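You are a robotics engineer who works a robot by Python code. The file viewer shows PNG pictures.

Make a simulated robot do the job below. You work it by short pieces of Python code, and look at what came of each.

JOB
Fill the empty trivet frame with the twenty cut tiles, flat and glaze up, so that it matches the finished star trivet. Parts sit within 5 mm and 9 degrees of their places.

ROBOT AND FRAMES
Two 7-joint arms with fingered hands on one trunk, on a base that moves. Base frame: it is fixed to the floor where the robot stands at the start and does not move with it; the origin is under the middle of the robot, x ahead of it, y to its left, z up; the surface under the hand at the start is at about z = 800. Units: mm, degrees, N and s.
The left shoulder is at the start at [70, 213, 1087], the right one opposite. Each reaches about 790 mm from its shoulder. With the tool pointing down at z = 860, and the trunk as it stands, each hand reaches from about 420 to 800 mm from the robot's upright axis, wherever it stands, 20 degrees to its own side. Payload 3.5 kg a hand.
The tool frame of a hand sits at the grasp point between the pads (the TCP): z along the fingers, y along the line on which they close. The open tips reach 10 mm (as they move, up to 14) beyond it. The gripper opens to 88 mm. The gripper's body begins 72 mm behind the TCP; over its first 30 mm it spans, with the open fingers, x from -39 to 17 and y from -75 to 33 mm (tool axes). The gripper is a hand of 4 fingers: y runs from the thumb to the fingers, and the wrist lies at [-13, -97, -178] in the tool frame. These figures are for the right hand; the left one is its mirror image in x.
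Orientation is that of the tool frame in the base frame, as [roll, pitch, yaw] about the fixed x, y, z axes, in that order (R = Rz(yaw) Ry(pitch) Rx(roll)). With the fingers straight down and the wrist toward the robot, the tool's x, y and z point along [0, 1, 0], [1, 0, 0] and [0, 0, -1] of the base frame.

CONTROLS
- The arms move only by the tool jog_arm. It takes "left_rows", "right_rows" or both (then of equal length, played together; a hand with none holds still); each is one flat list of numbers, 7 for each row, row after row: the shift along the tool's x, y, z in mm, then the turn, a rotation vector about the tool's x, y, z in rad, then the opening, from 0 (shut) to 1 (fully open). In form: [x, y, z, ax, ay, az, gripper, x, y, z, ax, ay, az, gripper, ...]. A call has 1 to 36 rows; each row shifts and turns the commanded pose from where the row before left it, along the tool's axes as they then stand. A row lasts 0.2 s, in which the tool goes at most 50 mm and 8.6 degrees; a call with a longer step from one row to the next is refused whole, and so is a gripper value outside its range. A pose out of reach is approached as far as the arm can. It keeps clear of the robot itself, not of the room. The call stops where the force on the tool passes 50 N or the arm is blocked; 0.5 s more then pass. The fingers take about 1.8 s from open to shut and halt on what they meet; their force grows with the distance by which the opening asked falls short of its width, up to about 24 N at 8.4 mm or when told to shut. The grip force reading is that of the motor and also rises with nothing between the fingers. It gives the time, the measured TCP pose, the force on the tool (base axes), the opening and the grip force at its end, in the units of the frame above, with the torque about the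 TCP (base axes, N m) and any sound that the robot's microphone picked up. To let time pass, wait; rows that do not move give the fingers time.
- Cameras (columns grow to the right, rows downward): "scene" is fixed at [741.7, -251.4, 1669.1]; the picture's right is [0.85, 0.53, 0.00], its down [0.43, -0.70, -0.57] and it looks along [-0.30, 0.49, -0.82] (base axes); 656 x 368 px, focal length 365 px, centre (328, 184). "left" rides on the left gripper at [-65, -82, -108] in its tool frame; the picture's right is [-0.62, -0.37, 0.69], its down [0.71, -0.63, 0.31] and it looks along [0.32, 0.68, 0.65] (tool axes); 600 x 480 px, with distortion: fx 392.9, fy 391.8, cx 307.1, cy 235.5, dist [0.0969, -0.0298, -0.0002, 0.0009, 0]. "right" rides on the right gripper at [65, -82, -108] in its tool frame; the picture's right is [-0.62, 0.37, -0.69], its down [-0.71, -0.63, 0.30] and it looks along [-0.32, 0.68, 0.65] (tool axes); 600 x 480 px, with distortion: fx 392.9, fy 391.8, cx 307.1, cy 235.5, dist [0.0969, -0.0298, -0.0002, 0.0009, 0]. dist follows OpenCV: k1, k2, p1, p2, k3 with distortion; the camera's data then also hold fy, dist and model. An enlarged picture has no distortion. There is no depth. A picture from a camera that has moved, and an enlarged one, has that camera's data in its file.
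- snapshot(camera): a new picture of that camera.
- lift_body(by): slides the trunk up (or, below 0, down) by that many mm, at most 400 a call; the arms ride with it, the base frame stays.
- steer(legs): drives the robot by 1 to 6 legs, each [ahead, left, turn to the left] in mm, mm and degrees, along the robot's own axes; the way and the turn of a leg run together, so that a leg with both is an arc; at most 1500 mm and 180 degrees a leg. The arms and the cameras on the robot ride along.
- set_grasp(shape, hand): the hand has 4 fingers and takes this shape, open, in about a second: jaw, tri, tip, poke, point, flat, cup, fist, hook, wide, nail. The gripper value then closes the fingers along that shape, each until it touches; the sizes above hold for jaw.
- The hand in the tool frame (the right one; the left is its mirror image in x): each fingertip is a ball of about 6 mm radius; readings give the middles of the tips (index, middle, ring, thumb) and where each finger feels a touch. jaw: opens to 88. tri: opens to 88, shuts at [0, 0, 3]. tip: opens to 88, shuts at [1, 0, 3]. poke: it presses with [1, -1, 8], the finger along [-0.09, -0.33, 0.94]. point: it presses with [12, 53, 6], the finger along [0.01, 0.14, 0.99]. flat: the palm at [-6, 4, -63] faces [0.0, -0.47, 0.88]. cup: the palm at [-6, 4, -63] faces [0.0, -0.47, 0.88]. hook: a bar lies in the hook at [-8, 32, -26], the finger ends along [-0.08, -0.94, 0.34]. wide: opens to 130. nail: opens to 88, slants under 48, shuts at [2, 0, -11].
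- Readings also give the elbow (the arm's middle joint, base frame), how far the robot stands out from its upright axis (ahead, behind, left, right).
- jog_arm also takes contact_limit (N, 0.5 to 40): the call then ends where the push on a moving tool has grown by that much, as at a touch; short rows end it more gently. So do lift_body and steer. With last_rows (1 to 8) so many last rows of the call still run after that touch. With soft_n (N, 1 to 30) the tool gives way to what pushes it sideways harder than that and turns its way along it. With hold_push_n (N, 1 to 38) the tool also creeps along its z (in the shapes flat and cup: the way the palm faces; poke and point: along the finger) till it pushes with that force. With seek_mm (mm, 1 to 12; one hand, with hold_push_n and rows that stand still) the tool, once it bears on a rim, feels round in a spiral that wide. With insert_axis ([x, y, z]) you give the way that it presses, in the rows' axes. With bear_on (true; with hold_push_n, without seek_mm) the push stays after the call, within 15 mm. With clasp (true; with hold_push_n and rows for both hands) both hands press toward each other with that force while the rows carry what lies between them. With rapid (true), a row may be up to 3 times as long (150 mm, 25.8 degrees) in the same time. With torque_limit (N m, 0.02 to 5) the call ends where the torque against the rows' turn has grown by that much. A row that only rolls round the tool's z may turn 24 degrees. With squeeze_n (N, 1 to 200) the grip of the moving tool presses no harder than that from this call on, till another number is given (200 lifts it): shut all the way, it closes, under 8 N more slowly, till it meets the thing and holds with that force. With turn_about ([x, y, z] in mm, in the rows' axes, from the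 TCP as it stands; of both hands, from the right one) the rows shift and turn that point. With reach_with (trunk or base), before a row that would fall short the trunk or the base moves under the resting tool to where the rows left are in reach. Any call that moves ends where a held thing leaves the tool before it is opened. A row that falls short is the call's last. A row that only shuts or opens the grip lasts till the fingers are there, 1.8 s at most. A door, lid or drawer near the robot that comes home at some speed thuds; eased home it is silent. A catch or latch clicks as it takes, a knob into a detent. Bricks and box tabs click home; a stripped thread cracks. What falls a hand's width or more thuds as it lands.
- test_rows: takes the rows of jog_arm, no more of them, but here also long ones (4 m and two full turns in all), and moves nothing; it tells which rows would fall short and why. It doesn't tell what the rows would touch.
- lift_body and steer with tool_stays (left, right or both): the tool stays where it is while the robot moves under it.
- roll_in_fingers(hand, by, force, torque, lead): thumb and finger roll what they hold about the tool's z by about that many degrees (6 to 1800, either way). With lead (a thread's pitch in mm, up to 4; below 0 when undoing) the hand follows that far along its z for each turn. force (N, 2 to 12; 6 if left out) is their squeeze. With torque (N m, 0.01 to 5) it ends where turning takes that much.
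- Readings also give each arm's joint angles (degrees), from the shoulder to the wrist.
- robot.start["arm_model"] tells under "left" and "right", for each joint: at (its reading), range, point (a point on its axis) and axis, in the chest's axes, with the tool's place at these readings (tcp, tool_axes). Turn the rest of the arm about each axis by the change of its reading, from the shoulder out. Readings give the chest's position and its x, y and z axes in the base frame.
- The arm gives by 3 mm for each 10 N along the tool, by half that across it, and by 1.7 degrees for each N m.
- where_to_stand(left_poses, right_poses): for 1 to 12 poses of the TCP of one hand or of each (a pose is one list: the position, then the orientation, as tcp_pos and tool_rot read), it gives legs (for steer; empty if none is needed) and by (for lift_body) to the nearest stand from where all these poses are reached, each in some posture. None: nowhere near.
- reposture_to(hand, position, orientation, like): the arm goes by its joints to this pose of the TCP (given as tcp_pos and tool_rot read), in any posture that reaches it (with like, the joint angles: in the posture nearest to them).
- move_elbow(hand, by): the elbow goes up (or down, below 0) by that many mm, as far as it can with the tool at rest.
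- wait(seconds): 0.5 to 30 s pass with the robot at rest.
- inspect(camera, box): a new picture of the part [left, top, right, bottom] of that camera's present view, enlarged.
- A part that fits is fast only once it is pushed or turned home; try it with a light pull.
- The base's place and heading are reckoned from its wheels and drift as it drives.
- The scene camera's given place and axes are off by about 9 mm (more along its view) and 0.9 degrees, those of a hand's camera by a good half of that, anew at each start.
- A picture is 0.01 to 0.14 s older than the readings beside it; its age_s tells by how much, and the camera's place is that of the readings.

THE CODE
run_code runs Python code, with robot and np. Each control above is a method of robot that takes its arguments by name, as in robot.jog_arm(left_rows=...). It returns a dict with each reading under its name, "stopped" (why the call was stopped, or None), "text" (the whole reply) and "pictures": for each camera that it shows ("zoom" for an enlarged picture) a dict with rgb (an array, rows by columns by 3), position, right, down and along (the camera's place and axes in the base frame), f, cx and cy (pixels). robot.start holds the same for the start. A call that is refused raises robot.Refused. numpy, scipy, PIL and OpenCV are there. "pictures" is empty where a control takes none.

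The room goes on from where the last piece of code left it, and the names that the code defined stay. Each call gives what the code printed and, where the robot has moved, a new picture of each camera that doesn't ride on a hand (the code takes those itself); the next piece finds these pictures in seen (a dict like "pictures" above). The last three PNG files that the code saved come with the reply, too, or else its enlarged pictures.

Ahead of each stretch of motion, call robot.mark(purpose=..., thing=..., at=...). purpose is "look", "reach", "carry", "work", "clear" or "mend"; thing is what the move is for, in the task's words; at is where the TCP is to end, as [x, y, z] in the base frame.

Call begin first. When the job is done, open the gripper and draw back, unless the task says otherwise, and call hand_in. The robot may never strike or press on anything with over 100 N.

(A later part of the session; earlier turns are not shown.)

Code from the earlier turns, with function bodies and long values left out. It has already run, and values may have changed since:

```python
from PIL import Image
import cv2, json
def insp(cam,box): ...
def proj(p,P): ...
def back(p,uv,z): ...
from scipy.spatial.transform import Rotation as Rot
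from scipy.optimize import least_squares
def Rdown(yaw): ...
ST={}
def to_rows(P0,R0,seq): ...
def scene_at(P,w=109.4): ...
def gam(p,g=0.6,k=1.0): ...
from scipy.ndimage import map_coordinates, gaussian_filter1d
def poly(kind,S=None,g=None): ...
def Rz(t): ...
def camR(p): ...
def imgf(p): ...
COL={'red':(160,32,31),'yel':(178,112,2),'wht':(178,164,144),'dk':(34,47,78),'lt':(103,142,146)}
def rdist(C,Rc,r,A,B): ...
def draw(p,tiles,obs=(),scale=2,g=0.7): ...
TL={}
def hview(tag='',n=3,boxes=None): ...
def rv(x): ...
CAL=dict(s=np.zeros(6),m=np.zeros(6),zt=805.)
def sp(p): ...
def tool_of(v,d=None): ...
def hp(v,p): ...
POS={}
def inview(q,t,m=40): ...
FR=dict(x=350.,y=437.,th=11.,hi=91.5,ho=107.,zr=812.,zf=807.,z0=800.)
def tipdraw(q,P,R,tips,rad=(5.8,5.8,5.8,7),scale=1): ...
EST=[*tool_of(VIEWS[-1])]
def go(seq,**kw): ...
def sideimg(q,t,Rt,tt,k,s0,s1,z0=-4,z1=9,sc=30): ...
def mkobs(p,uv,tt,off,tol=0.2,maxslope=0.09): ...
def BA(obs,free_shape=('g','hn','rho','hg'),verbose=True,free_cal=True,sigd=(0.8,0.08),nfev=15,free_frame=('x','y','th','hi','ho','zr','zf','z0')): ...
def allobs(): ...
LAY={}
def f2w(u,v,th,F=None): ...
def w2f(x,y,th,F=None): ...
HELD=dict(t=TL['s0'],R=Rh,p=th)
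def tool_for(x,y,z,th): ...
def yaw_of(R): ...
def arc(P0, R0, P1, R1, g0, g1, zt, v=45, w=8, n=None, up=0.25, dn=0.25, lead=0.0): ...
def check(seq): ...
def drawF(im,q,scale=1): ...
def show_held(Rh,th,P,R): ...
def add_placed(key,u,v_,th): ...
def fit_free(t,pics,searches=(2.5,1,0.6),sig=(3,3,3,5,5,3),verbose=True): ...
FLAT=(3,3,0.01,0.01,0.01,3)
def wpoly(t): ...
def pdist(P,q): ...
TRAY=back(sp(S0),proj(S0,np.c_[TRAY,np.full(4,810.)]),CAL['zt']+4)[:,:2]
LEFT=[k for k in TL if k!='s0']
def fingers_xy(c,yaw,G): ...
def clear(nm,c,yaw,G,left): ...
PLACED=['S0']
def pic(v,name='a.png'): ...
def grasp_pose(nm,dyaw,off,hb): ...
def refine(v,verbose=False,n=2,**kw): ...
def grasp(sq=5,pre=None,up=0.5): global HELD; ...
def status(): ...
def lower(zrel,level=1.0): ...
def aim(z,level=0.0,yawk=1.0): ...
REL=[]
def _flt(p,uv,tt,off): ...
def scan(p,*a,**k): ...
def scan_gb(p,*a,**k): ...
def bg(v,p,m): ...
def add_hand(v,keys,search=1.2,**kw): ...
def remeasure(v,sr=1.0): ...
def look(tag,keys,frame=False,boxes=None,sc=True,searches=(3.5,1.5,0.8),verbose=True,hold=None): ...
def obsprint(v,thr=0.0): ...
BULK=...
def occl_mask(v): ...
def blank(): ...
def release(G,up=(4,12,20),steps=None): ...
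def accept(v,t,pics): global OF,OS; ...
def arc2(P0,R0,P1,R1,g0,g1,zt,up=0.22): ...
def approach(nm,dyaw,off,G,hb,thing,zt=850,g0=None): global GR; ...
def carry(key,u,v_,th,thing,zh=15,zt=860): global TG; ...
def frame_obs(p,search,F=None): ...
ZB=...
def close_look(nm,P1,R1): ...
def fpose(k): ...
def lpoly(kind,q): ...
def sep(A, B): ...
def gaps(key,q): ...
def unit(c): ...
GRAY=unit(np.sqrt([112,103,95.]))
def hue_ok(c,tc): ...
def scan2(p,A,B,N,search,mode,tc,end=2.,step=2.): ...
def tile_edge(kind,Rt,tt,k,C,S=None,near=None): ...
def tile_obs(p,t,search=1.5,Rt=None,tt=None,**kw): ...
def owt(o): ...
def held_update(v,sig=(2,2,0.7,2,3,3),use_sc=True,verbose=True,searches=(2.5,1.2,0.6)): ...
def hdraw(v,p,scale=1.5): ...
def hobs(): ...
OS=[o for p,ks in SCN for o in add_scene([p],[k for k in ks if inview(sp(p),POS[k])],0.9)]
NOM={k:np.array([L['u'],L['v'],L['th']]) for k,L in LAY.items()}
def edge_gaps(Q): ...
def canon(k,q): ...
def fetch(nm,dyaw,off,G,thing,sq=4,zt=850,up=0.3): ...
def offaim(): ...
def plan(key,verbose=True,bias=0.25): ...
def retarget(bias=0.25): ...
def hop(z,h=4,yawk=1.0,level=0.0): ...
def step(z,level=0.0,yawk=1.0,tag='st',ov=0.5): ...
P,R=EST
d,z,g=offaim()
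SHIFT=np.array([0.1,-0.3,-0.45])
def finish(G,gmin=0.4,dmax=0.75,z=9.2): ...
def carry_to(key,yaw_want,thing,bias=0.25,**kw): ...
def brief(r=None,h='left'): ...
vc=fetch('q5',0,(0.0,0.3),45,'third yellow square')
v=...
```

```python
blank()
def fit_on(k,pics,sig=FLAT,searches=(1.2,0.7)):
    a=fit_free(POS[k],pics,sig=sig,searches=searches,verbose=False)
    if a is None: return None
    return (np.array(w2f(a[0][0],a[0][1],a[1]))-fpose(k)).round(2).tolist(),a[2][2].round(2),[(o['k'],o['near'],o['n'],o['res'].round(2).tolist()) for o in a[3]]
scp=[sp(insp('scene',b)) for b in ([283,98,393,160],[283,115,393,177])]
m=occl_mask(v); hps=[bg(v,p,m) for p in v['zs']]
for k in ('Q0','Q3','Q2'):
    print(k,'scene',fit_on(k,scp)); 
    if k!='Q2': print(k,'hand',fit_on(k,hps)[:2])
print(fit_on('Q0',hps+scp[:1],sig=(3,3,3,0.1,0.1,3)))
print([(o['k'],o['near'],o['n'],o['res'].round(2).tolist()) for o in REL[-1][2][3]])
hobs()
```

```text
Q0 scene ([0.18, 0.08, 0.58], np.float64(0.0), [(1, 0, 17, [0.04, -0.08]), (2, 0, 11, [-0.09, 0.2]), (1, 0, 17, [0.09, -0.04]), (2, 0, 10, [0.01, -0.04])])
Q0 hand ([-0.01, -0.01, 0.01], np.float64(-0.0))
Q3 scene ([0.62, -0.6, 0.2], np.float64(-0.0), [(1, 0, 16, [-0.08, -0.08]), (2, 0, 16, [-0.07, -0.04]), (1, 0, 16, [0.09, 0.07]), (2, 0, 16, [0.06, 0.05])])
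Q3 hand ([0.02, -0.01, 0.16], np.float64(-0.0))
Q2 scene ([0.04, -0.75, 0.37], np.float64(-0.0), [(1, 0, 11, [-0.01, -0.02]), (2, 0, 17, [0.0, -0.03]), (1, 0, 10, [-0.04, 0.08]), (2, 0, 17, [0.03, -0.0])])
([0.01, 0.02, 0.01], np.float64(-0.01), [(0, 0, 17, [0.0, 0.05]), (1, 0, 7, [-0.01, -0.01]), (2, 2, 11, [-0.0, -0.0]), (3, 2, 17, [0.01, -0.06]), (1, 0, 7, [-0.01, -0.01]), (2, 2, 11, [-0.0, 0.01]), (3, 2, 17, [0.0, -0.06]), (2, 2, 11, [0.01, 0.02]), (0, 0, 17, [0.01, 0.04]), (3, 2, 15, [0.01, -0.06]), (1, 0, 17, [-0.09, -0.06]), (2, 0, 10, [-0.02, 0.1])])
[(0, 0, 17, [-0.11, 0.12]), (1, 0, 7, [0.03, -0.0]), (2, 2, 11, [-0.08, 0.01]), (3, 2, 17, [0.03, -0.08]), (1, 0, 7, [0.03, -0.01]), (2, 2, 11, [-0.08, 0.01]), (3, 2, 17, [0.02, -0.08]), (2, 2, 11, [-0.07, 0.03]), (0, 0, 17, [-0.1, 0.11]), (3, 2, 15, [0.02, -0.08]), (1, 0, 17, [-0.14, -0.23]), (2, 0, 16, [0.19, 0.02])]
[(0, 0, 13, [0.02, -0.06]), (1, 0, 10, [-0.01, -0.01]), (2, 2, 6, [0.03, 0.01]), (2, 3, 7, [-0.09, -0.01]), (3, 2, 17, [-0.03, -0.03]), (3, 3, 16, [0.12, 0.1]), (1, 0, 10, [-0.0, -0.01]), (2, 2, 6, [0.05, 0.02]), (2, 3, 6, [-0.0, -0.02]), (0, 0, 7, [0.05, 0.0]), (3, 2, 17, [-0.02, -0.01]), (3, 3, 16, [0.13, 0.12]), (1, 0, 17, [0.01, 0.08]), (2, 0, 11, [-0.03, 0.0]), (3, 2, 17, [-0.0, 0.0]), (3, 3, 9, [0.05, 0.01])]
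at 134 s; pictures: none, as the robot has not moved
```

```python
blank()
OS=[o for o in OS if not (o['key'] in LAY and o['key'][0]=='Q')]
def accept(v,t,pics):
    tt,th_,x,ob=fit_free(t,pics[:-1],sig=FLAT,verbose=False); t.update(x=tt[0],y=tt[1],th=th_)
    if t['name'] not in PLACED: PLACED.append(t['name'])
    v['keys']=PLACED+LEFT; remeasure(v,0.8)
    refine(v,n=1); q=fpose(t['name']); d=q-REL[-1][1][0]; dt=(Rz(-FR['th'])@EST[1])[:2,:2].T@d[:2]
    print('   rests at',q.round(2),'off nominal',(canon(t['name'],q)-NOM[t['name']]).round(2),'shift on release (tool xy, deg)',dt.round(2),d[2].round(2))
SHIFT=np.array([-0.15,-0.3,-0.4])
vc=fetch('q8',0,(0.3,0.2),45,'fourth yellow square')
if vc is not None and ST['left_gripper_force']>2:
    v=carry_to('Q1',11,'fourth yellow square',bias=0.4)
    if v is not None: v=finish(45)
```

```text
t 139.8  F [0.2, 0.5, -0.2] gap 44.2 gf 0.0 
hov_q8 true [544.86 -48.1  828.46] [179.83  -0.16 100.03] d [-0.04 -0.6   0.26 -0.05  0.03 -0.17] sd [0.1  0.1  0.17 0.08 0.07 0.07] n 19 med 0.026
   err vs cmd [-0.32  1.43 -3.04] [ 0.18 -0.14  0.17]
   refined [544.95 -48.27 828.37] d [ 0.05 -0.77  0.17  0.01  0.02 -0.1 ] med 0.022 max 0.08
t 142.7 stopped in row 9 (left hand): the force on the tool changed by as much as was asked; the commanded pose now lies on the row's line, as far along as the tool got F [-0.4, -0.5, -0.2] gap 34.6 gf 4.1 left_touch: [[-0.4, 20.2, 4.3], -, -, [0.2, -19.3, 2.0]]
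held: t [-0.06  0.67 10.41] dx [ 0.87  0.24  0.19  0.01 -0.01 -0.07] sd [0.23 0.16 0.28 0.27 0.32 0.23] n 9 med 0.033
   since grasp: dp [ 0.24  0.87 -0.19] drot [ 0.01 -0.01 -0.07]
plan Q1 [-48.48  49.16  89.73] off nominal [-0.19  0.88 -0.27] {'S2': 0.85, 'S1': 1.02} tightest later [('Q3', 'L0', 1.04), ('Q0', 'D0', 1.06), ('S1', 'T1', 1.13)]
yaw 9.8 -> 11.8 rows 25
t 148.6  F [-0.5, 0.7, 0.0] gap 34.6 gf 3.6 left_touch: [[-0.4, 20.5, 3.1], -, -, [0.3, -18.9, 1.8]]
hov_Q1 true [312.73 477.98 840.97] [-179.72    0.22  101.59] d [-0.57  0.08  0.77 -0.01 -0.02 -0.01] sd [0.05 0.08 0.08 0.04 0.03 0.04] n 31 med 0.036
   err vs cmd [4.22 0.42 0.25] [-0.26  0.23 -0.26]
   refined [312.77 477.97 840.94] d [-0.53  0.07  0.74 -0.01 -0.02 -0.01] med 0.026 max 0.13
held: t [-0.29  0.48  9.68] dx [-0.19 -0.24  0.73 -0.77  1.06  0.41] sd [0.06 0.07 0.08 0.18 0.21 0.18] n 18 med 0.052
   since grasp: dp [ 0.01  0.68 -0.92] drot [-0.76  1.05  0.34]
   tile at (array([-44.18,  48.57,   0.28]), np.float64(18.97), array([-0.97,  1.33])) aim [-48.18  49.31 360.13]
   side step [-3.57 -0.07 -9.77]
t 149.7  F [-1.0, 0.1, -0.3] gap 34.6 gf 3.8 left_touch: [[-0.1, 20.3, 2.7], -, -, [-0.3, -19.8, 2.2]]
st_Q1 true [309.43 477.56 831.69] [-179.73    0.18  101.57] d [-0.17 -1.24  0.69  0.02 -0.03  0.07] sd [0.04 0.07 0.07 0.04 0.02 0.04] n 32 med 0.026
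   err vs cmd [ 0.23 -0.34  0.52] [ 0.03 -0.01  0.14]
held: t [-0.21  0.5   9.77] dx [ 0.03  0.08 -0.09  0.3   0.03  0.25] sd [0.06 0.06 0.08 0.17 0.21 0.18] n 17 med 0.054
   since grasp: dp [ 0.09  0.7  -0.83] drot [-0.46  1.08  0.59]
   tile at (array([-47.51,  48.93,   0.5 ]), np.float64(9.63), array([-0.64,  1.35])) aim [-48.18  49.31 360.13]
   off aim [ 0.67 -0.38  0.37] z 9.63 gaps expected {'S2': 1.41, 'S1': 1.47}
   side step [-0.4   0.13 -0.43]
t 150.4  F [-1.0, 0.9, 0.0] gap 34.6 gf 4.3 left_touch: [[-0.3, 20.0, 3.1], -, -, [0.4, -19.2, 2.2]]
st_Q1 true [308.86 478.44 830.68] [-179.73    0.2   101.58] d [-1.34  0.04 -0.82  0.01 -0.03  0.08] sd [0.05 0.08 0.08 0.04 0.03 0.04] n 32 med 0.027
   err vs cmd [-0.17  0.75 -0.58] [-0.02 -0.    0.01]
held: t [-0.26  0.47  9.72] dx [-0.03 -0.05  0.06 -0.11 -0.08 -0.06] sd [0.06 0.06 0.08 0.17 0.21 0.18] n 18 med 0.056
   since grasp: dp [ 0.04  0.67 -0.88] drot [-0.57  1.    0.53]
   tile at (array([-47.92,  49.86,   0.45]), np.float64(8.68), array([-0.76,  1.28])) aim [-48.18  49.31 360.13]
   off aim [0.26 0.55 0.32] z 8.68 gaps expected {'S2': 1.02, 'S1': 0.53}
t 152.9  F [0.2, 0.3, 0.6] gap 44.7 gf 0.1 
rel_Q1 true [309.07 477.99 851.09] [-179.73    0.19  101.57] d [-0.63  0.19  0.29  0.02 -0.03  0.07] sd [0.04 0.09 0.07 0.04 0.03 0.03] n 40 med 0.036
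   err vs cmd [ 0.21 -0.45  0.4 ] [ 0.01  0.   -0.01]
Q1 uvth [-47.93  49.92   0.45] dz,tilt [-0.15  0.07 -0.24] sd [0.06 0.06 0.1  0.25 0.56 0.24] n 9 med 0.014
   refined [309.12 478.   851.06] d [-0.58  0.2   0.26  0.   -0.03  0.05] med 0.026 max 0.24
   rests at [-48.01  49.85   0.47] off nominal [0.28 1.57 0.47] shift on release (tool xy, deg) [-0.01 -0.09] 0.02
[('Q0', 3, 2, 13, [-0.09, -0.24]), ('Q0', 3, 2, 9, [-0.22, -0.15])]
   gaps {'S2': 1.1, 'S1': 0.24}
at 153 s; pictures: scene, a.png
```

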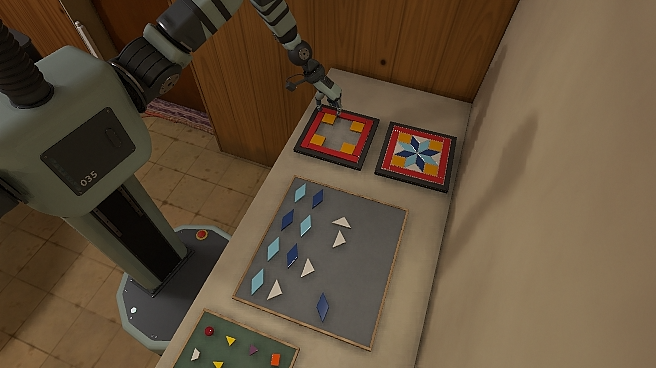

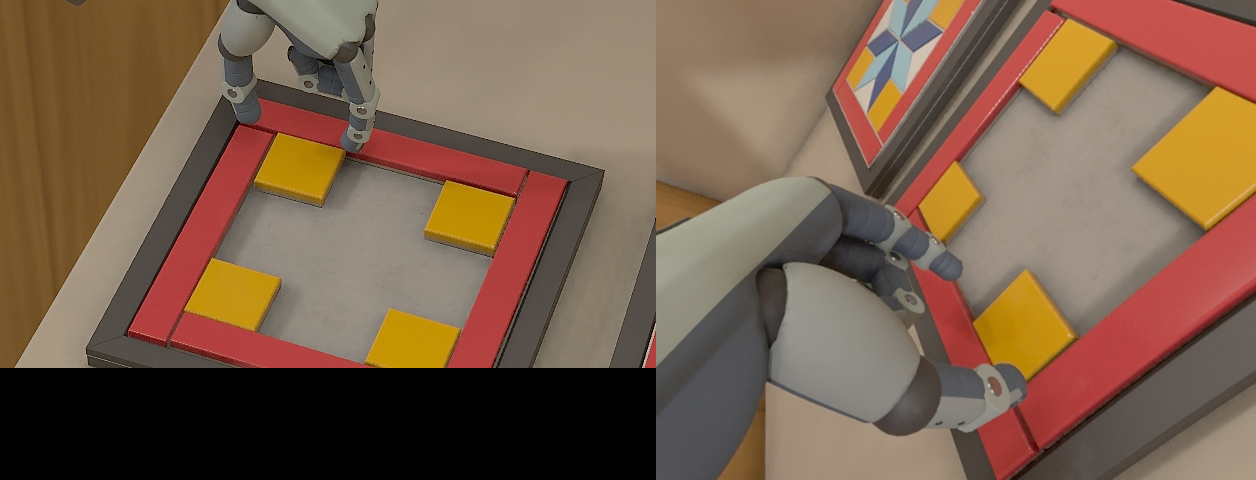

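```python
blank()
SHIFT=np.array([-0.1,-0.2,-0.3])
def approach(nm,dyaw,off,G,hb,thing,zt=852,g0=None):
    global GR
    GR=dict(nm=nm,dyaw=dyaw,off=off,G=G,hb=hb,thing=thing)
    P1,R1=grasp_pose(nm,dyaw,off,hb); g0=ST['left_finger_gap']/88 if g0 is None else g0
    seq=arc2(*EST,P1+[0,0,15],R1,g0,G/88,max(zt,EST[0][2]))
    if not check(seq+[(P1,R1,G/88)] if len(seq)<36 else seq): return None
    robot.mark(purpose='reach',thing=thing,at=[float(x) for x in P1])
    go(seq); v=look('hov_'+nm,LEFT,hold=False); return v
def grasp(sq=4,pre=None,up=0.3):
    global HELD
    g=GR['G']/88; P1,R1=grasp_pose(GR['nm'],GR['dyaw'],GR['off'],10.3); P0,R0=EST
    d=(P1-P0)[:2]; n=np.linalg.norm(d); Pc=P1.copy(); Pc[:2]=P0[:2]+d*max(n-0.4,0.6*n)/max(n,1e-6)
    seq=list(pre) if pre else [(np.r_[Pc[:2],P0[2]-2],R1,g)]
    seq+=[(Pc+[0,0,z],R1,g) for z in (6,3,1.5,0,-1,-2,-3,-4)]+[(Pc+[0,0,-4+up],R1,g),(Pc+[0,0,-4+up],R1,0)]
    go(seq,squeeze_n=sq,contact_limit=2,last_rows=2)
    P1=P1+[0,0,up]; EST[:]=P1,R1
    t=TL[GR['nm']]; HELD=dict(t=t,R=R1.T@Rz(t['th']),p=R1.T@(np.array([t['x'],t['y'],t['z']])-P1)); HELD['R0'],HELD['p0']=HELD['R'],HELD['p']
    LEFT.remove(GR['nm'])
    return P1,R1
ZB[0]=[270,235,450,379]
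print(poly('tr').round(2))
vc=fetch('t10',0,(0.2,4.6),33,'first white triangle',sq=3.5); hobs()
Image.fromarray(hdraw(vc,vc['zs'][0],1.2)).save('a.png')
```

```text
[[ 18.04   0.  ]
 [ -8.85  26.9 ]
 [ -8.85 -26.9 ]]
t 157.4  F [0.5, 0.4, 0.2] gap 32.3 gf 0.0 
hov_t10 true [530.48  19.4  831.95] [179.91  -0.09 103.99] d [-0.42 -0.3  -0.45  0.09  0.03 -0.01] sd [0.05 0.07 0.12 0.08 0.09 0.06] n 26 med 0.041
   err vs cmd [-1.16 -1.24 -1.48] [ 0.11 -0.06 -0.36]
   refined [530.47  19.47 831.97] d [-0.43 -0.23 -0.43  0.03  0.01 -0.05] med 0.034 max 0.17
t 161.3  F [-0.5, -1.1, -0.3] gap 18.3 gf 2.8 left_touch: [[0.7, 7.1, 2.7], -, -, [1.2, -11.9, 2.1]] a touch in row 8; it went on from row 10
numpy/_core/fromnumeric.py:3860: RuntimeWarning: Mean of empty slice.
  return _methods._mean(a, axis=axis, dtype=dtype,
numpy/_core/_methods.py:144: RuntimeWarning: invalid value encountered in scalar divide
  ret = ret.dtype.type(ret / rcount)
held: t [-0.2 -4.6 10.6] dx [0. 0. 0. 0. 0. 0.] sd [2.  2.  0.4 0.5 0.7 3. ] n 0 med nan
   since grasp: dp [0. 0. 0.] drot [0. 0. 0.]
[]
at 161 s; pictures: scene, a.png
```

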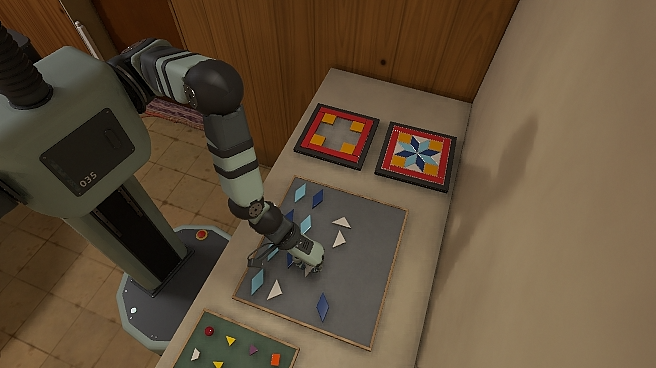

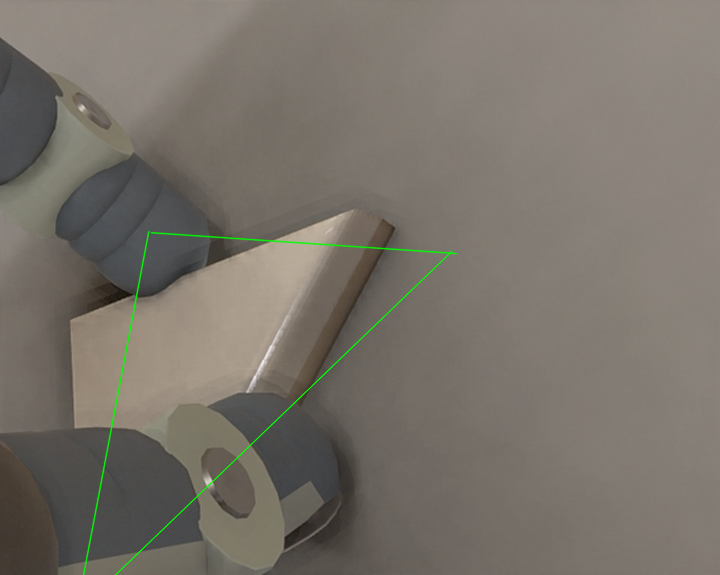

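```python
q=hp(vc,vc['zs'][0]); P,R=tool_of(vc)
a=R.T@(back(q,np.array([72,320])/1.2,CAL['zt']+7.6)-P); b=R.T@(back(q,np.array([355,209])/1.2,CAL['zt']+7.6)-P); print(a,b,np.linalg.norm(a-b))
Pp=poly('tr')
# corner b is the one on the tool's -x side
cand=[]
for j in (1,2):
    e0=np.r_[Pp[j]-Pp[0],0]; R0=HELD['R0']; w0=R0@e0; ang=np.arctan2(w0[0]*(b-a)[1]-w0[1]*(b-a)[0],w0[:2]@(b-a)[:2]); cand.append((abs(ang),ang))
ang=np.degrees(min(cand)[1]); print(ang)
HELD['R']=Rz(ang)@HELD['R0']; p=a-HELD['R']@np.r_[Pp[0],0]; p[2]=10.4; HELD['p']=p
held_update(vc,use_sc=False,sig=(2,2,0.3,0.5,0.5,3)); hobs()
print('corners in tool',(np.c_[Pp,[0,0,0]]@HELD['R'].T+HELD['p']).round(1)); print(ST['left_fingertips'])
Image.fromarray(hdraw(vc,vc['zs'][0],1.2)).save('a.png')
```

```text
[12.95424482 12.52771167  3.        ] [-21.45639669  -3.10764372   3.        ] 37.79625097200756
-20.564111933841243
held: t [ 6.92 -3.96 10.36] dx [ 0.49  0.14  0.04  0.02  0.01 -0.07] sd [0.27 0.12 0.27 0.45 0.42 0.38] n 7 med 0.018
   since grasp: dp [ 7.12  0.64 -0.24] drot [ 0.02  0.02 20.49]
[(0, 0, 4, [-0.01, -0.01]), (1, 2, 9, [0.02, 0.02]), (1, 3, 9, [-0.07, -0.07]), (2, 0, 12, [-0.0, -0.0]), (1, 2, 8, [0.02, 0.02]), (1, 3, 8, [-0.07, -0.07]), (2, 0, 12, [0.0, -0.0])]
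corners in tool [[ 13.2  12.9  10.4]
 [ 29.  -21.7  10.4]
 [-21.4  -2.8  10.4]]
[[-0.6, 11.3, 3.3], [7.2, -3.7, -44.8], [21.1, -5.5, -49.8], [-0.2, -15.8, 2.5]]
at 161 s; pictures: a.png
```

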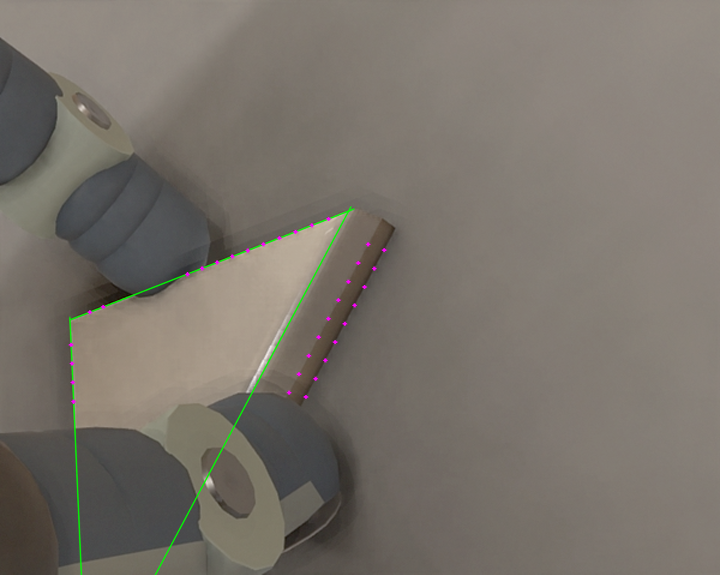

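```python
blank()
HELD['R0'],HELD['p0']=HELD['R'],HELD['p']
q=plan('T2',bias=0.3); x,y,_=f2w(*q)
robot.mark(purpose='carry',thing='first white triangle',at=[float(x),float(y),831.])
P,R=EST; go([(P+[0,0,z],R,0) for z in (3,9,15,18)])
v=look('lift_t10',LEFT,hold=True); v['skip']=True; held_update(v,use_sc=False,sig=(2,2,0.5,3,6,3)); hobs()
Image.fromarray(hdraw(v,v['zs'][0],1.0)).save('a.png')
```

```text
plan T2 [-59.28   0.92 359.67] off nominal [-0.43  0.92 -0.33] {'S2': 0.89, 'Q2': 2.95, 'Q1': 2.39} tightest later [('Q1', 'D1', 0.95), ('Q3', 'L0', 0.97), ('Q0', 'D0', 1.0)]
t 162.5  F [0.6, -0.6, 0.5] gap 18.7 gf 3.2 left_touch: [[0.3, 7.4, 3.2], -, -, [0.7, -10.7, 3.0]]
lift_t10 true [531.12  21.5  836.11] [180.    -0.1  104.52] d [-1.48  0.6   0.81  0.03 -0.1  -0.08] sd [0.06 0.09 0.16 0.09 0.1  0.06] n 16 med 0.062
   err vs cmd [-0.5   0.77 -0.65] [0.1  0.02 0.21]
held: t [ 6.68 -4.32 10.36] dx [-0.43 -0.09  0.   -0.99  1.27  0.18] sd [0.4  0.2  0.43 0.89 0.76 0.71] n 9 med 0.019
   since grasp: dp [-0.24 -0.37 -0.  ] drot [-0.99  1.27  0.18]
[(1, 2, 9, [0.02, 0.02]), (1, 3, 8, [-0.08, -0.07]), (2, 0, 9, [0.0, -0.01]), (0, 0, 4, [-0.02, 0.02]), (1, 2, 6, [0.03, 0.03]), (1, 3, 8, [-0.07, -0.06]), (1, 2, 8, [0.02, 0.02]), (1, 3, 7, [-0.08, -0.07]), (2, 0, 10, [0.01, -0.0])]
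at 163 s; pictures: scene, a.png
```

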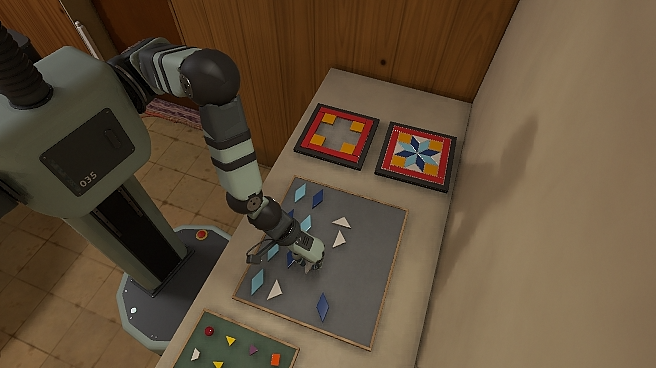

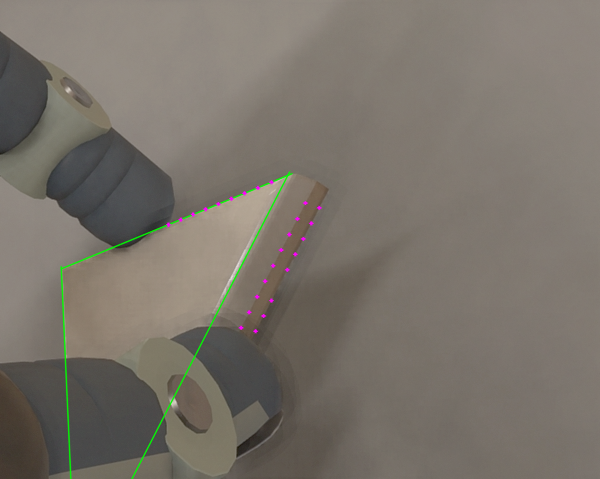

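```python
blank()
def hue_ok(c,tc):
    n=unit(c)-GRAY; ref=unit(np.sqrt(np.array(COL[tc],float)))-GRAY; m=np.linalg.norm(n); mr=np.linalg.norm(ref)
    if tc=='wht': return m<0.085 and c.mean()>0.5
    return m>{'red':0.4,'yel':0.3,'dk':0.45,'lt':0.45}[tc]*mr and (n@ref)/(m*mr)>np.cos(np.radians({'red':22,'yel':27,'dk':22,'lt':27}[tc]))
def carry(key,u,v_,th,thing,zh=18,zt=860):
    global TG
    TG=dict(key=key,u=u,v=v_,th=th,thing=thing)
    x,y,t_=f2w(u,v_,th); P0,R0=EST
    e=Rot.from_matrix(Rz(t_)@HELD['R'].T@R0.T).as_matrix(); R1=Rz(np.degrees(np.arctan2(e[1,0],e[0,0])))@R0; R1=Rdown(yaw_of(R1))
    P1=np.array([x,y,FR['zf']+zh])-R1@HELD['p']
    seq=[(P0+[0,0,z],R0,0) for z in (3,9)] if P0[2]<826 else []
    seq+=arc2(seq[-1][0] if seq else P0,R0,P1,R1,0,0,zt)
    print('yaw',round(yaw_of(R0),1),'->',round(yaw_of(R1),1),'rows',len(seq))
    if not check(seq): return None
    robot.mark(purpose='carry',thing=thing,at=[float(P1[0]),float(P1[1]),float(P1[2]-9)])
    r=go(seq)
    v=look('hov_'+key,PLACED+LEFT,frame=True,hold=True); return v
v=carry_to('T2',32,'first white triangle',bias=0.3); hobs()
Image.fromarray(np.hstack([hdraw(v,v['zs'][0],1.0)[:478],np.pad(gam(v['sc']),((0,110),(0,0),(0,0)))])).save('a.png')
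```

```text
plan T2 [-59.28   0.92 359.67] off nominal [-0.43  0.92 -0.33] {'S2': 0.89, 'Q2': 2.95, 'Q1': 2.39} tightest later [('Q1', 'D1', 0.95), ('Q3', 'L0', 0.97), ('Q0', 'D0', 1.0)]
yaw 14.5 -> -9.1 rows 19
t 167.3  F [0.3, -0.4, -0.4] gap 18.7 gf 3.4 left_touch: [[0.7, 6.6, 3.0], -, -, [1.7, -10.9, 2.7]]
hov_T2 true [311.43 420.41 841.85] [-179.86    0.22   81.1 ] d [-0.87  0.91 -0.65  0.07 -0.08  0.  ] sd [0.05 0.04 0.06 0.04 0.02 0.02] n 45 med 0.029
   err vs cmd [-0.1  -0.41  1.17] [-0.2   0.17  0.17]
   refined [311.45 420.39 841.87] d [-0.85  0.89 -0.63  0.06 -0.07  0.  ] med 0.026 max 0.61
held: t [ 5.48 -4.02 11.7 ] dx [-0.11 -1.2  -1.36  0.36  2.07  0.37] sd [0.12 0.1  0.12 0.48 1.07 0.23] n 10 med 0.106
   since grasp: dp [-1.43 -0.06  1.33] drot [-0.62  3.34  0.52]
   tile at (array([-59.43,  -0.72,   0.45]), np.float64(17.82), array([-0.76,  3.58])) aim [-59.06   0.94 359.97]
[(1, 2, 10, [-0.15, 0.07]), (2, 0, 11, [-0.04, 0.02]), (1, 2, 4, [-0.18, -0.11]), (1, 3, 4, [0.55, 0.52]), (1, 2, 8, [-0.1, 0.09]), (2, 0, 11, [-0.04, 0.03]), (0, 0, 5, [0.24, -1.05]), (1, 0, 17, [0.03, 0.06]), (2, 2, 8, [-0.1, 0.11]), (2, 3, 5, [0.18, 0.4])]
at 167 s; pictures: scene, a.png
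```

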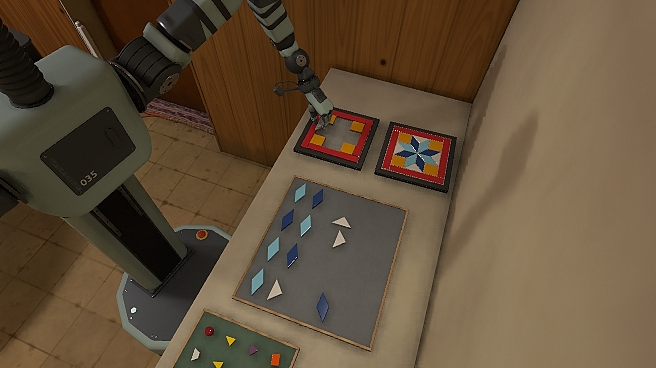

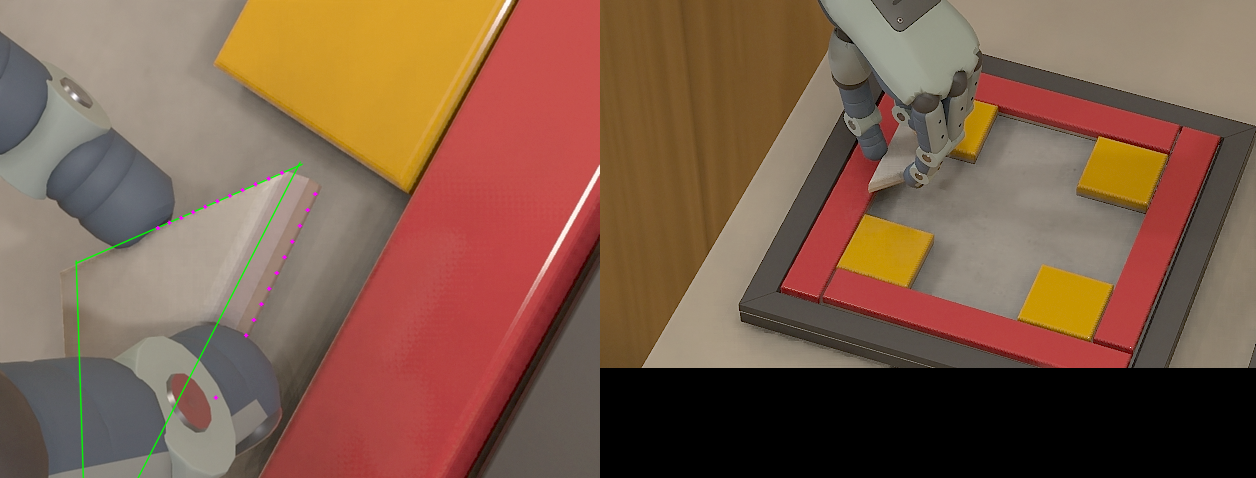

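```python
_scan2=scan2
def scan2(p,A,B,N,search,mode,tc,end=2.,step=2.):
    if not (tc=='wht' and mode=='far'): return _scan2(p,A,B,N,search,mode,tc,end,step)
    F=imgf(p); H,W=F.shape[:2]; L=np.linalg.norm(B-A); e=(B-A)/L
    ts=np.arange(1+step/2,L-1,step); M=A+ts[:,None]*e; uv=proj(p,M); d=proj(p,M+e)-uv; oo=proj(p,M+N)-uv; sl=np.linalg.norm(d,axis=1); out=[];tt=[];off=[]
    for i in np.nonzero((sl>1e-6)&(uv[:,0]>3)&(uv[:,0]<W-3)&(uv[:,1]>3)&(uv[:,1]<H-3))[0]:
        t=d[i]/sl[i]; n=np.array([t[1],-t[0]]); sc=oo[i]@n
        if sc<0: n=-n; sc=-sc
        if sc<0.25: continue
        r=max(search*sc,2.0); pad=max(4,0.7*sc); xs=np.arange(-r-pad,r+pad+.01,0.5); ys=np.linspace(-step/2,step/2,13)*sl[i]
        G=uv[i]+xs[:,None,None]*n+ys[None,:,None]*t-0.5
        if G.min()<0 or G[...,0].max()>W-1 or G[...,1].max()>H-1: continue
        pr=np.stack([map_coordinates(F[...,c],[G[...,1],G[...,0]],order=1).mean(1) for c in range(3)],1)
        sg=max(1.6,0.22*sc); k=int(pad*2); kk=int(max(3,0.55*sc)*2)
        dp=gaussian_filter1d(pr,sg,axis=0,order=1,mode='nearest')*sg*2.5; g=np.linalg.norm(dp,axis=1); best=None
        for j in range(k,len(xs)-k):
            if not (g[j]>=g[j-1] and g[j]>g[j+1] and g[j]>0.016): continue
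            ci=pr[j-kk]; co=pr[j+kk]
            if np.linalg.norm(unit(ci)-GRAY)>0.085 or ci.mean()<0.45 or ci[0]-ci[2]<0.03: continue
            s_=g[j]*(1-0.35*(xs[j]/r)**2)*(1.0 if dp[j,0]<0 or dp[j,2]<0 else 0.6)
            if best is None or s_>best[0]: best=(s_,j)
        if best is None: continue
        j=best[1]; x=xs[j]+0.25*(g[j-1]-g[j+1])/(g[j-1]-2*g[j]+g[j+1]); out.append(uv[i]+x*n); tt.append(ts[i]); off.append(x/sc)
    return _flt(p,np.array(out).reshape(-1,2),np.array(tt),np.array(off))
def fingermask(v):
    m=np.zeros((480,600),np.uint8); cv2.fillPoly(m,[BULK],1); q=hp(v,v['full']); P,R=tool_of(v)
    tp=proj(q,P+R@(v['tips'][3]+[0.3,0,0.3])); cv2.line(m,tuple(tp.astype(int).tolist()),(250,375),1,46)
    return m
def fit_held(v,t,R0,t0,pics=None,searches=(2.5,1,0.6),sig=(3,3,2,3,3,3),extra_views=(),verbose=True):
    x=np.zeros(6); P,R=tool_of(v); m=fingermask(v)
    def W(x): return R@R0@rv(x[3:]),P+R@(t0+R0@x[:3])
    for sr in searches:
        Rt,tt=W(x); obs=[]
        for q in [bg(v,p,m) for p in (pics or v['zs'])]+list(extra_views):
            for o in tile_obs(q,t,sr,Rt,tt): o['C']=q['position']; o['Rc']=camR(q); o['sc']=q['position'][2]>1500; obs.append(o)
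        if not obs: print('no edges'); return R0,t0,obs
        w=np.array([owt(o)*(0.5 if o['sc'] else 1) for o in obs])/0.1
        def rs(x):
            Rt,tt=W(x); return np.array([rdist(o['C'],o['Rc'],o['r'],*tile_edge(t['kind'],Rt,tt,o['k'],o['C'],near=o['near'])[:2]) for o in obs])
        def f(x):
            r=(rs(x)*w[:,None]).ravel(); r=np.sign(r)*np.sqrt(4*np.log1p(r*r/4)) if sr<2 else np.sign(r)*np.sqrt(2*(np.sqrt(1+r*r)-1))
            return np.r_[r,x/np.array(sig)]
        s_=least_squares(f,x); x=s_.x
    r=rs(x); sd=np.sqrt(np.diag(np.linalg.inv(s_.jac.T@s_.jac)))
    for o,q in zip(obs,r): o['res']=q
    if verbose: print('held: t',(t0+R0@x[:3]).round(2),'dx',x.round(2),'sd',sd.round(2),'n',len(obs),'med',np.median(np.abs(r)).round(3))
    return R0@rv(x[3:]),t0+R0@x[:3],obs
def hobs(): print([(('S' if o.get('sc') else '')+str(o['k']),o['near'],o['n'],o['res'].round(2).tolist()) for o in HELD['obs']])
HELD.update(R=HELD['R0'],p=HELD['p0'])
held_update(v,use_sc=False,sig=(1,1,0.4,2,3,2),searches=(0.9,0.6)); status(); held_update(v,sig=(1,1,0.4,2,3,2),searches=(0.9,0.6)); status(); hobs()
Image.fromarray(hdraw(v,v['zs'][0],1.0)).save('a.png')
```

```text
held: t [ 7.01 -4.26 10.46] dx [-0.25  0.19 -0.09 -1.75  2.84  1.04] sd [0.32 0.13 0.33 0.59 0.38 0.44] n 10 med 0.013
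   since grasp: dp [ 0.09 -0.3   0.09] drot [-1.75  2.84  1.04]
   tile at (array([-59.11,   0.79,   0.94]), np.float64(19.06), array([-1.87,  3.09])) aim [-59.06   0.94 359.97]
held: t [ 7.07 -4.15 10.57] dx [ 0.12  0.03 -0.11 -0.13  0.   -0.01] sd [0.1  0.08 0.09 0.31 0.34 0.24] n 14 med 0.03
   since grasp: dp [ 0.16 -0.2   0.21] drot [-1.88  2.84  1.03]
   tile at (array([-59.  ,   0.82,   0.93]), np.float64(18.94), array([-2.  ,  3.09])) aim [-59.06   0.94 359.97]
[('0', 0, 5, [0.01, 0.01]), ('1', 2, 8, [-0.03, -0.03]), ('1', 3, 8, [0.21, 0.2]), ('2', 0, 15, [0.02, 0.01]), ('0', 0, 8, [-0.01, -0.03]), ('1', 2, 6, [0.01, -0.02]), ('1', 3, 5, [-0.03, 0.2]), ('1', 2, 8, [-0.03, -0.04]), ('1', 3, 7, [0.2, 0.2]), ('2', 0, 13, [0.02, 0.0]), ('S0', 0, 5, [0.75, 0.35]), ('S1', 0, 20, [0.07, -0.0]), ('S2', 2, 8, [0.01, -0.03]), ('S2', 3, 10, [-0.17, 0.07])]
at 167 s; pictures: a.png
```

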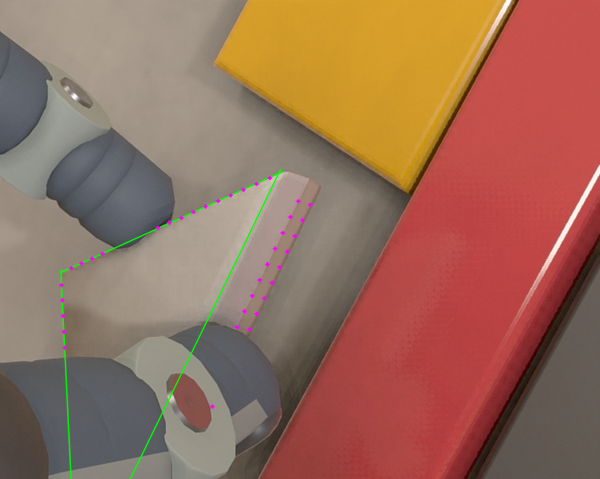

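```python
blank()
def step(z,level=0.0,yawk=1.0,tag='st',ov=0.5):
    P1,R1=aim(z,level,yawk); P0,R0=EST; dz=P0[2]-P1[2]; d=(P1-P0)[:2]; n=np.linalg.norm(d)
    P1[:2]=P0[:2]+d*max(n-ov,0.55*n)/max(n,1e-6); print('   side step',(P1-P0).round(2))
    seq=[(np.r_[(P0[:2]+P1[:2])/2,P0[2]-dz*0.2],R1,0),(P1+[0,0,dz*0.5],R1,0),(P1+[0,0,dz*0.15],R1,0),(P1,R1,0),(P1,R1,0)] if dz>3 else [(P1+[0,0,dz*0.5],R1,0),(P1,R1,0),(P1,R1,0)]
    go(seq); v=look(tag+'_'+TG['key'],PLACED+LEFT,frame=True,hold=True); v['skip']=True; held_update(v,sig=(1,1,0.4,1,1,2),searches=(1.0,0.6)); status(); return v
def release(G,up=(4,12,20),steps=None):
    P,R=EST; g=G/88; held=show_held(HELD['R'],HELD['p'],P,R)
    robot.mark(purpose='clear',thing=TG['thing'],at=[float(P[0]),float(P[1]),float(P[2]+up[-1])])
    go([(P,R,s_/88) for s_ in (steps or (G-4,G))]+[(P,R,g)]+[(P+[0,0,z],R,g) for z in up])
    t=add_placed(TG['key'],*held[0])
    v=look('rel_'+TG['key'],[k for k in PLACED if k!=TG['key']]+LEFT,frame=True,hold=False); v['sc']=scene_at([t['x'],t['y'],t['z']])
    m=occl_mask(v); pics=[bg(v,p,m) for p in v['zs']]+[sp(v['sc'])]
    a=fit_free(t,pics[:-1],searches=(1.8,1,0.6),sig=(2,2,1,3,3,3)); REL.append((TG['key'],held,a))
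    return v,t,pics,a
def relpic(v):
    q=hp(v,v['zs'][0]); Image.fromarray(np.hstack([draw(q,[POS[k] for k in POS if k in LAY and inview(q,POS[k])],scale=1,g=0.6)[:478],np.pad(gam(v['sc']),((0,110),(0,0),(0,0)))])).save('a.png')
v=finish(28,z=9.6); relpic(v)
```

```text
side step [-0.12  0.03 -9.34]
t 168.5  F [0.4, -0.4, -0.1] gap 18.7 gf 3.4 left_touch: [[1.9, 6.6, 2.9], -, -, [1.9, -10.3, 2.1]]
st_T2 true [310.76 420.82 831.89] [179.82  -0.09  80.11] d [-0.74 -0.88 -0.21 -0.01  0.02  0.01] sd [0.06 0.03 0.06 0.04 0.02 0.02] n 42 med 0.031
   err vs cmd [-0.57  0.4  -0.63] [ 0.26 -0.37  0.02]
held: t [ 6.95 -4.16 10.43] dx [-0.05 -0.12  0.14 -0.13 -0.62 -0.18] sd [0.1  0.08 0.1  0.3  0.37 0.24] n 14 med 0.049
   since grasp: dp [ 0.03 -0.2   0.06] drot [-2.01  2.22  0.87]
   tile at (array([-59.42,   1.32,  -0.21]), np.float64(9.12), array([-1.96,  2.05])) aim [-59.06   0.94 359.97]
   off aim [-0.36  0.38 -0.18] z 9.12 gaps expected {'S2': 0.43, 'Q2': 3.35, 'Q1': 2.07}
t 170.7  F [0.6, 1.1, -0.6] gap 30.5 gf 0.1 
rel_T2 true [310.58 420.58 852.05] [179.79  -0.13  80.09] d [ 0.28  1.28  0.55 -0.07  0.01 -0.01] sd [0.05 0.04 0.06 0.03 0.02 0.02] n 45 med 0.025
   err vs cmd [-0.17 -0.24  0.16] [ 0.04 -0.03 -0.02]
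T2 uvth [-59.43   0.57   0.11] dz,tilt [-0.06 -0.12  0.09] sd [0.79 0.3  0.91 2.68 1.13 1.02] n 5 med 0.005
   refined [310.59 420.5  852.01] d [ 0.29  1.2   0.51 -0.05 -0.    0.  ] med 0.019 max 0.6
   rests at [-59.47   0.52   0.17] off nominal [-0.61  0.52  0.17] shift on release (tool xy, deg) [-0.77  0.25] 0.38
[('S2', 1, 2, 8, [-0.54, -0.09]), ('Q2', 1, 0, 5, [0.21, -0.06]), ('S2', 1, 2, 10, [-0.6, -0.52]), ('Q2', 3, 0, 12, [-0.36, -0.11])]
   gaps {'S2': 0.45, 'Q2': 2.48, 'Q1': 2.8}
at 171 s; pictures: scene, a.png
```

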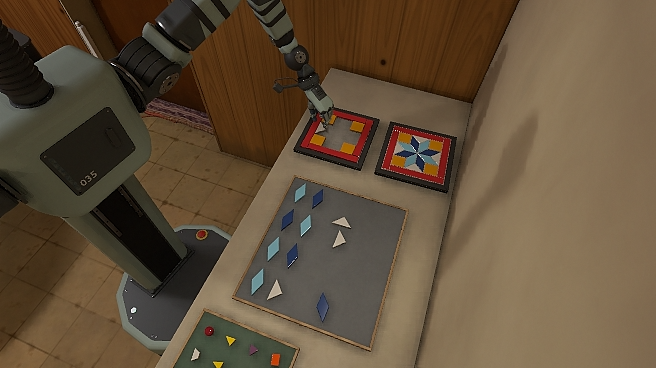

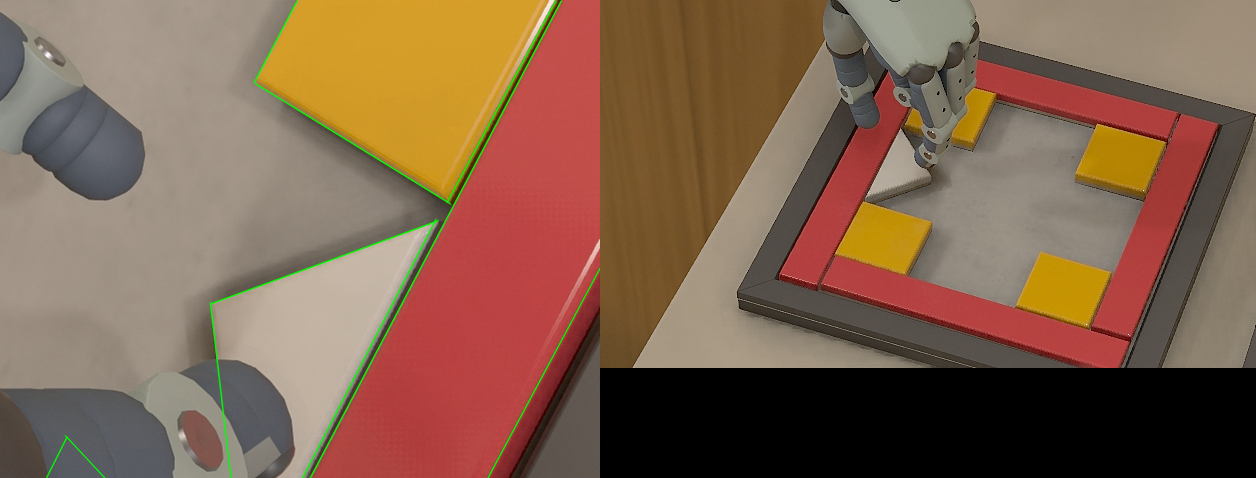

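```python
blank()
def wedge(dyaw):
    # TCP offset in tool axes from the centroid, for a pinch across a 45-degree corner
    Pp=poly('tr'); Rt=Rdown(dyaw)[:2,:2]   # tool axes in tile axes
    for j in (1,2):
        b=unit(unit(Pp[0]-Pp[j])+unit(Pp[3-j]-Pp[j]))
        if abs(b@Rt[:,0])>0.99: c=Pp[j]+b*26.2; return Rt.T@c
def clear(nm,dyaw,off,G):
    t=TL[nm]; R=Rdown(t['th']+dyaw)[:2,:2]; c=np.array([t['x'],t['y']])+R@off; out=[]
    for p,r_ in (([0,G/2+5.8],5.8),([0,-G/2-6.5],7)):
        q=c+R@p; d=[(pdist(wpoly(TL[k]),q)-r_,k) for k in LEFT if k!=nm]+[(-pdist(TRAY,q)-r_,'rim')]
        out.append((round(float(min(d)[0]),1),min(d)[1],round(float(pdist(wpoly(t),q)-r_),1)))
    return out
def reach_ok(wps):
    seq=[]; P,R=EST
    for (x,y,z,yaw) in wps:
        seq+=[(np.array([x,y,z+30.]),Rdown(yaw),0.3),(np.array([x,y,z+0.]),Rdown(yaw),0.3),(np.array([x,y,z+30.]),Rdown(yaw),0.3)]
    return robot.test_rows(left_rows=to_rows(P,R,seq))['text'].split('\n')[0][:140]
def nomw(k): x,y,th=f2w(*NOM[k]); return x,y,th
for nm,key,dys in (('t12','T1',(22.5,-22.5)),('t9','T0',(-157.5,-202.5)),('t6','T3',(22.5,-22.5))):
    for dy in dys:
        t=TL[nm]; off=wedge(dy); x,y,th=nomw(key); y1=(t['th']+dy+180)%360-180; y2=(th+dy+180)%360-180
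        print(nm,key,dy,off.round(1),round(y1),round(y2),clear(nm,dy,off,29.5),reach_ok([(t['x'],t['y'],818,y1),(x,y,830,y2)]))
```

```text
t12 T1 22.5 [2.1 2.1] 33 -56 [(45.7, 'rim', 3.2), (11.7, 'l15', 2.6)] every row is in reach
t12 T1 -22.5 [-2.1  2.1] -12 -101 [(24.5, 'rim', 3.2), (8.9, 'l15', 2.6)] every row is in reach
t9 T0 -157.5 [-2.1 -2.1] -55 34 [(2.1, 't6', 3.2), (38.3, 't6', 2.6)] every row is in reach
t9 T0 -202.5 [ 2.1 -2.1] -100 -11 [(1.4, 't6', 3.2), (38.6, 't6', 2.6)] every row is in reach
t6 T3 22.5 [2.1 2.1] 33 124 [(26.3, 't9', 3.2), (39.4, 't9', 2.6)] every row is in reach
t6 T3 -22.5 [-2.1  2.1] -12 79 [(47.4, 't9', 3.2), (28.6, 't9', 2.6)] every row is in reach
at 171 s; pictures: scene
```

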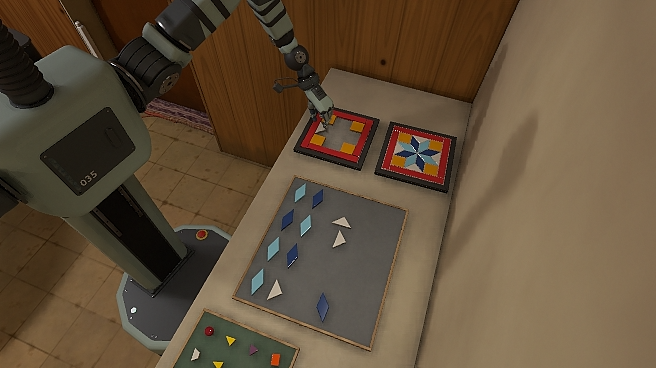

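```python
blank()
def close_look(nm,P1,R1):
    v=hview('cl_'+nm,boxes=ZB[:1]+ZB[-1:]); v['skip']=True; v['keys']=[]; EST[:]=P1,R1; v['P'],v['R']=P1,R1
    HELD['p'][2]=10.35; held_update(v,use_sc=False,sig=(2,2,0.25,0.5,0.5,3)); HELD['R0'],HELD['p0']=HELD['R'],HELD['p']
    return v
def carry_to(key,yaw_want,thing,bias=0.25,use_sc=True,**kw):
    q=plan(key,bias=bias); per={'sq':90,'rh':180,'st':180,'tr':360}[LAY[key]['kind']]; best=None
    for j in range(-4,5):
        th_=q[2]+j*per; y_=yaw_of(Rz(th_+FR['th'])@HELD['R'].T)
        if abs(th_)<=360 and (best is None or abs((y_-yaw_want+180)%360-180)<best[0]): best=(abs((y_-yaw_want+180)%360-180),th_,y_)
    d=(Rz(-FR['th'])@Rdown(best[2]))[:2,:2]@SHIFT[:2]
    v=carry(key,q[0]-d[0],q[1]-d[1],best[1]-SHIFT[2],thing,zh=18,**kw)
    if v is None: return None
    TG['final']=np.array([q[0],q[1],best[1]]); TG['shift']=np.r_[d,SHIFT[2]]
    refine(v,n=1); held_update(v,sig=(1,1,0.4,2,2,2),searches=(1.1,0.8,0.6),use_sc=use_sc); status(); hobs(); return v
def heldpic(v): Image.fromarray(np.hstack([hdraw(v,v['zs'][0],1.0)[:478],np.pad(gam(v['sc']),((0,110),(0,0),(0,0)))])).save('a.png')
SHIFT=np.array([-0.15,-0.15,-0.2])
vc=fetch('t6',-22.5,wedge(-22.5),29.5,'second white triangle',sq=3.5); hobs()
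if vc is not None and ST['left_gripper_force']>2 and len(HELD['obs'])>=4:
    v=carry_to('T3',79,'second white triangle',bias=0.3); heldpic(v)
else: Image.fromarray(hdraw(vc,vc['zs'][0],1.0)).save('a.png')
```

```text
t 175.1  F [0.5, -0.1, 0.0] gap 26.4 gf 0.0 
hov_t6 true [555.08 123.75 833.01] [-179.59   -0.04   78.09] d [ 0.28  0.05 -0.59  0.04  0.01 -0.01] sd [0.12 0.1  0.14 0.07 0.11 0.06] n 13 med 0.015
   err vs cmd [-0.6  -0.34 -0.44] [0.12 0.4  0.06]
   refined [555.05 123.75 833.04] d [ 0.25  0.05 -0.56  0.03  0.   -0.01] med 0.014 max 0.05
t 178.7  F [1.1, 0.2, 0.6] gap 20.6 gf 3.3 left_touch: [[-0.3, 10.2, 4.6], -, -, [1.8, -12.0, 2.7]] a touch in row 8; it went on from row 10
held: t [ 2.31 -2.79 10.27] dx [-0.53  0.49  0.08  0.2   0.02  0.05] sd [0.23 0.09 0.23 0.44 0.38 0.37] n 8 med 0.028
   since grasp: dp [ 0.25 -0.68 -0.08] drot [0.2  0.02 0.05]
[('0', 0, 7, [0.01, -0.06]), ('1', 2, 11, [0.04, 0.0]), ('1', 3, 11, [-0.1, -0.14]), ('2', 0, 15, [-0.03, 0.01]), ('0', 0, 5, [0.01, -0.03]), ('1', 2, 10, [0.03, 0.01]), ('1', 3, 10, [-0.12, -0.13]), ('2', 0, 15, [-0.03, 0.01])]
plan T3 [ -0.9  -59.17 449.43] off nominal [-0.9  -0.32 -0.57] {'S3': 0.87, 'Q3': 2.38, 'Q2': 2.45} tightest later [('Q1', 'D1', 0.95), ('Q3', 'L0', 0.96), ('Q0', 'D0', 0.99)]
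yaw -12.0 -> 78.7 rows 23
t 183.6  F [0.4, 0.6, 0.4] gap 17.9 gf 2.8 left_touch: [[1.7, 10.4, 3.8], -, -, [1.9, -11.5, 3.5]]
hov_T3 true [381.13 384.65 840.14] [179.99   0.19 168.5 ] d [ 0.33 -1.25  0.64  0.09 -0.11  0.01] sd [0.04 0.05 0.06 0.02 0.04 0.02] n 46 med 0.044
   err vs cmd [ 1.04  1.28 -0.48] [-0.02 -0.19 -0.22]
   refined [381.11 384.81 840.14] d [ 0.31 -1.09  0.64  0.08 -0.1   0.01] med 0.04 max 0.37
held: t [ 2.31 -3.4  10.37] dx [-0.56  0.23 -0.09 -0.88 -0.63 -0.44] sd [0.31 0.11 0.32 0.65 0.43 0.46] n 15 med 0.016
   since grasp: dp [-0.   -0.61  0.09] drot [-0.88 -0.63 -0.44]
   tile at (array([  0.13, -58.41,  88.99]), np.float64(17.44), array([-0.85, -0.53])) aim [  -0.98  -58.98 -270.37]
[('0', 0, 7, [-0.01, 0.02]), ('1', 2, 11, [0.01, 0.0]), ('1', 3, 9, [-0.03, -0.04]), ('2', 0, 14, [-0.0, -0.0]), ('0', 0, 6, [-0.01, 0.03]), ('1', 2, 5, [0.04, 0.03]), ('1', 3, 5, [0.05, -0.01]), ('0', 0, 5, [-0.02, 0.0]), ('1', 2, 10, [0.01, -0.0]), ('1', 3, 8, [-0.03, -0.04]), ('2', 0, 14, [-0.0, -0.0]), ('S0', 0, 7, [0.01, 0.13]), ('S1', 2, 12, [0.03, 0.0]), ('S1', 3, 6, [0.01, 0.47]), ('S2', 0, 13, [0.06, 0.11])]
at 184 s; pictures: scene, a.png
```

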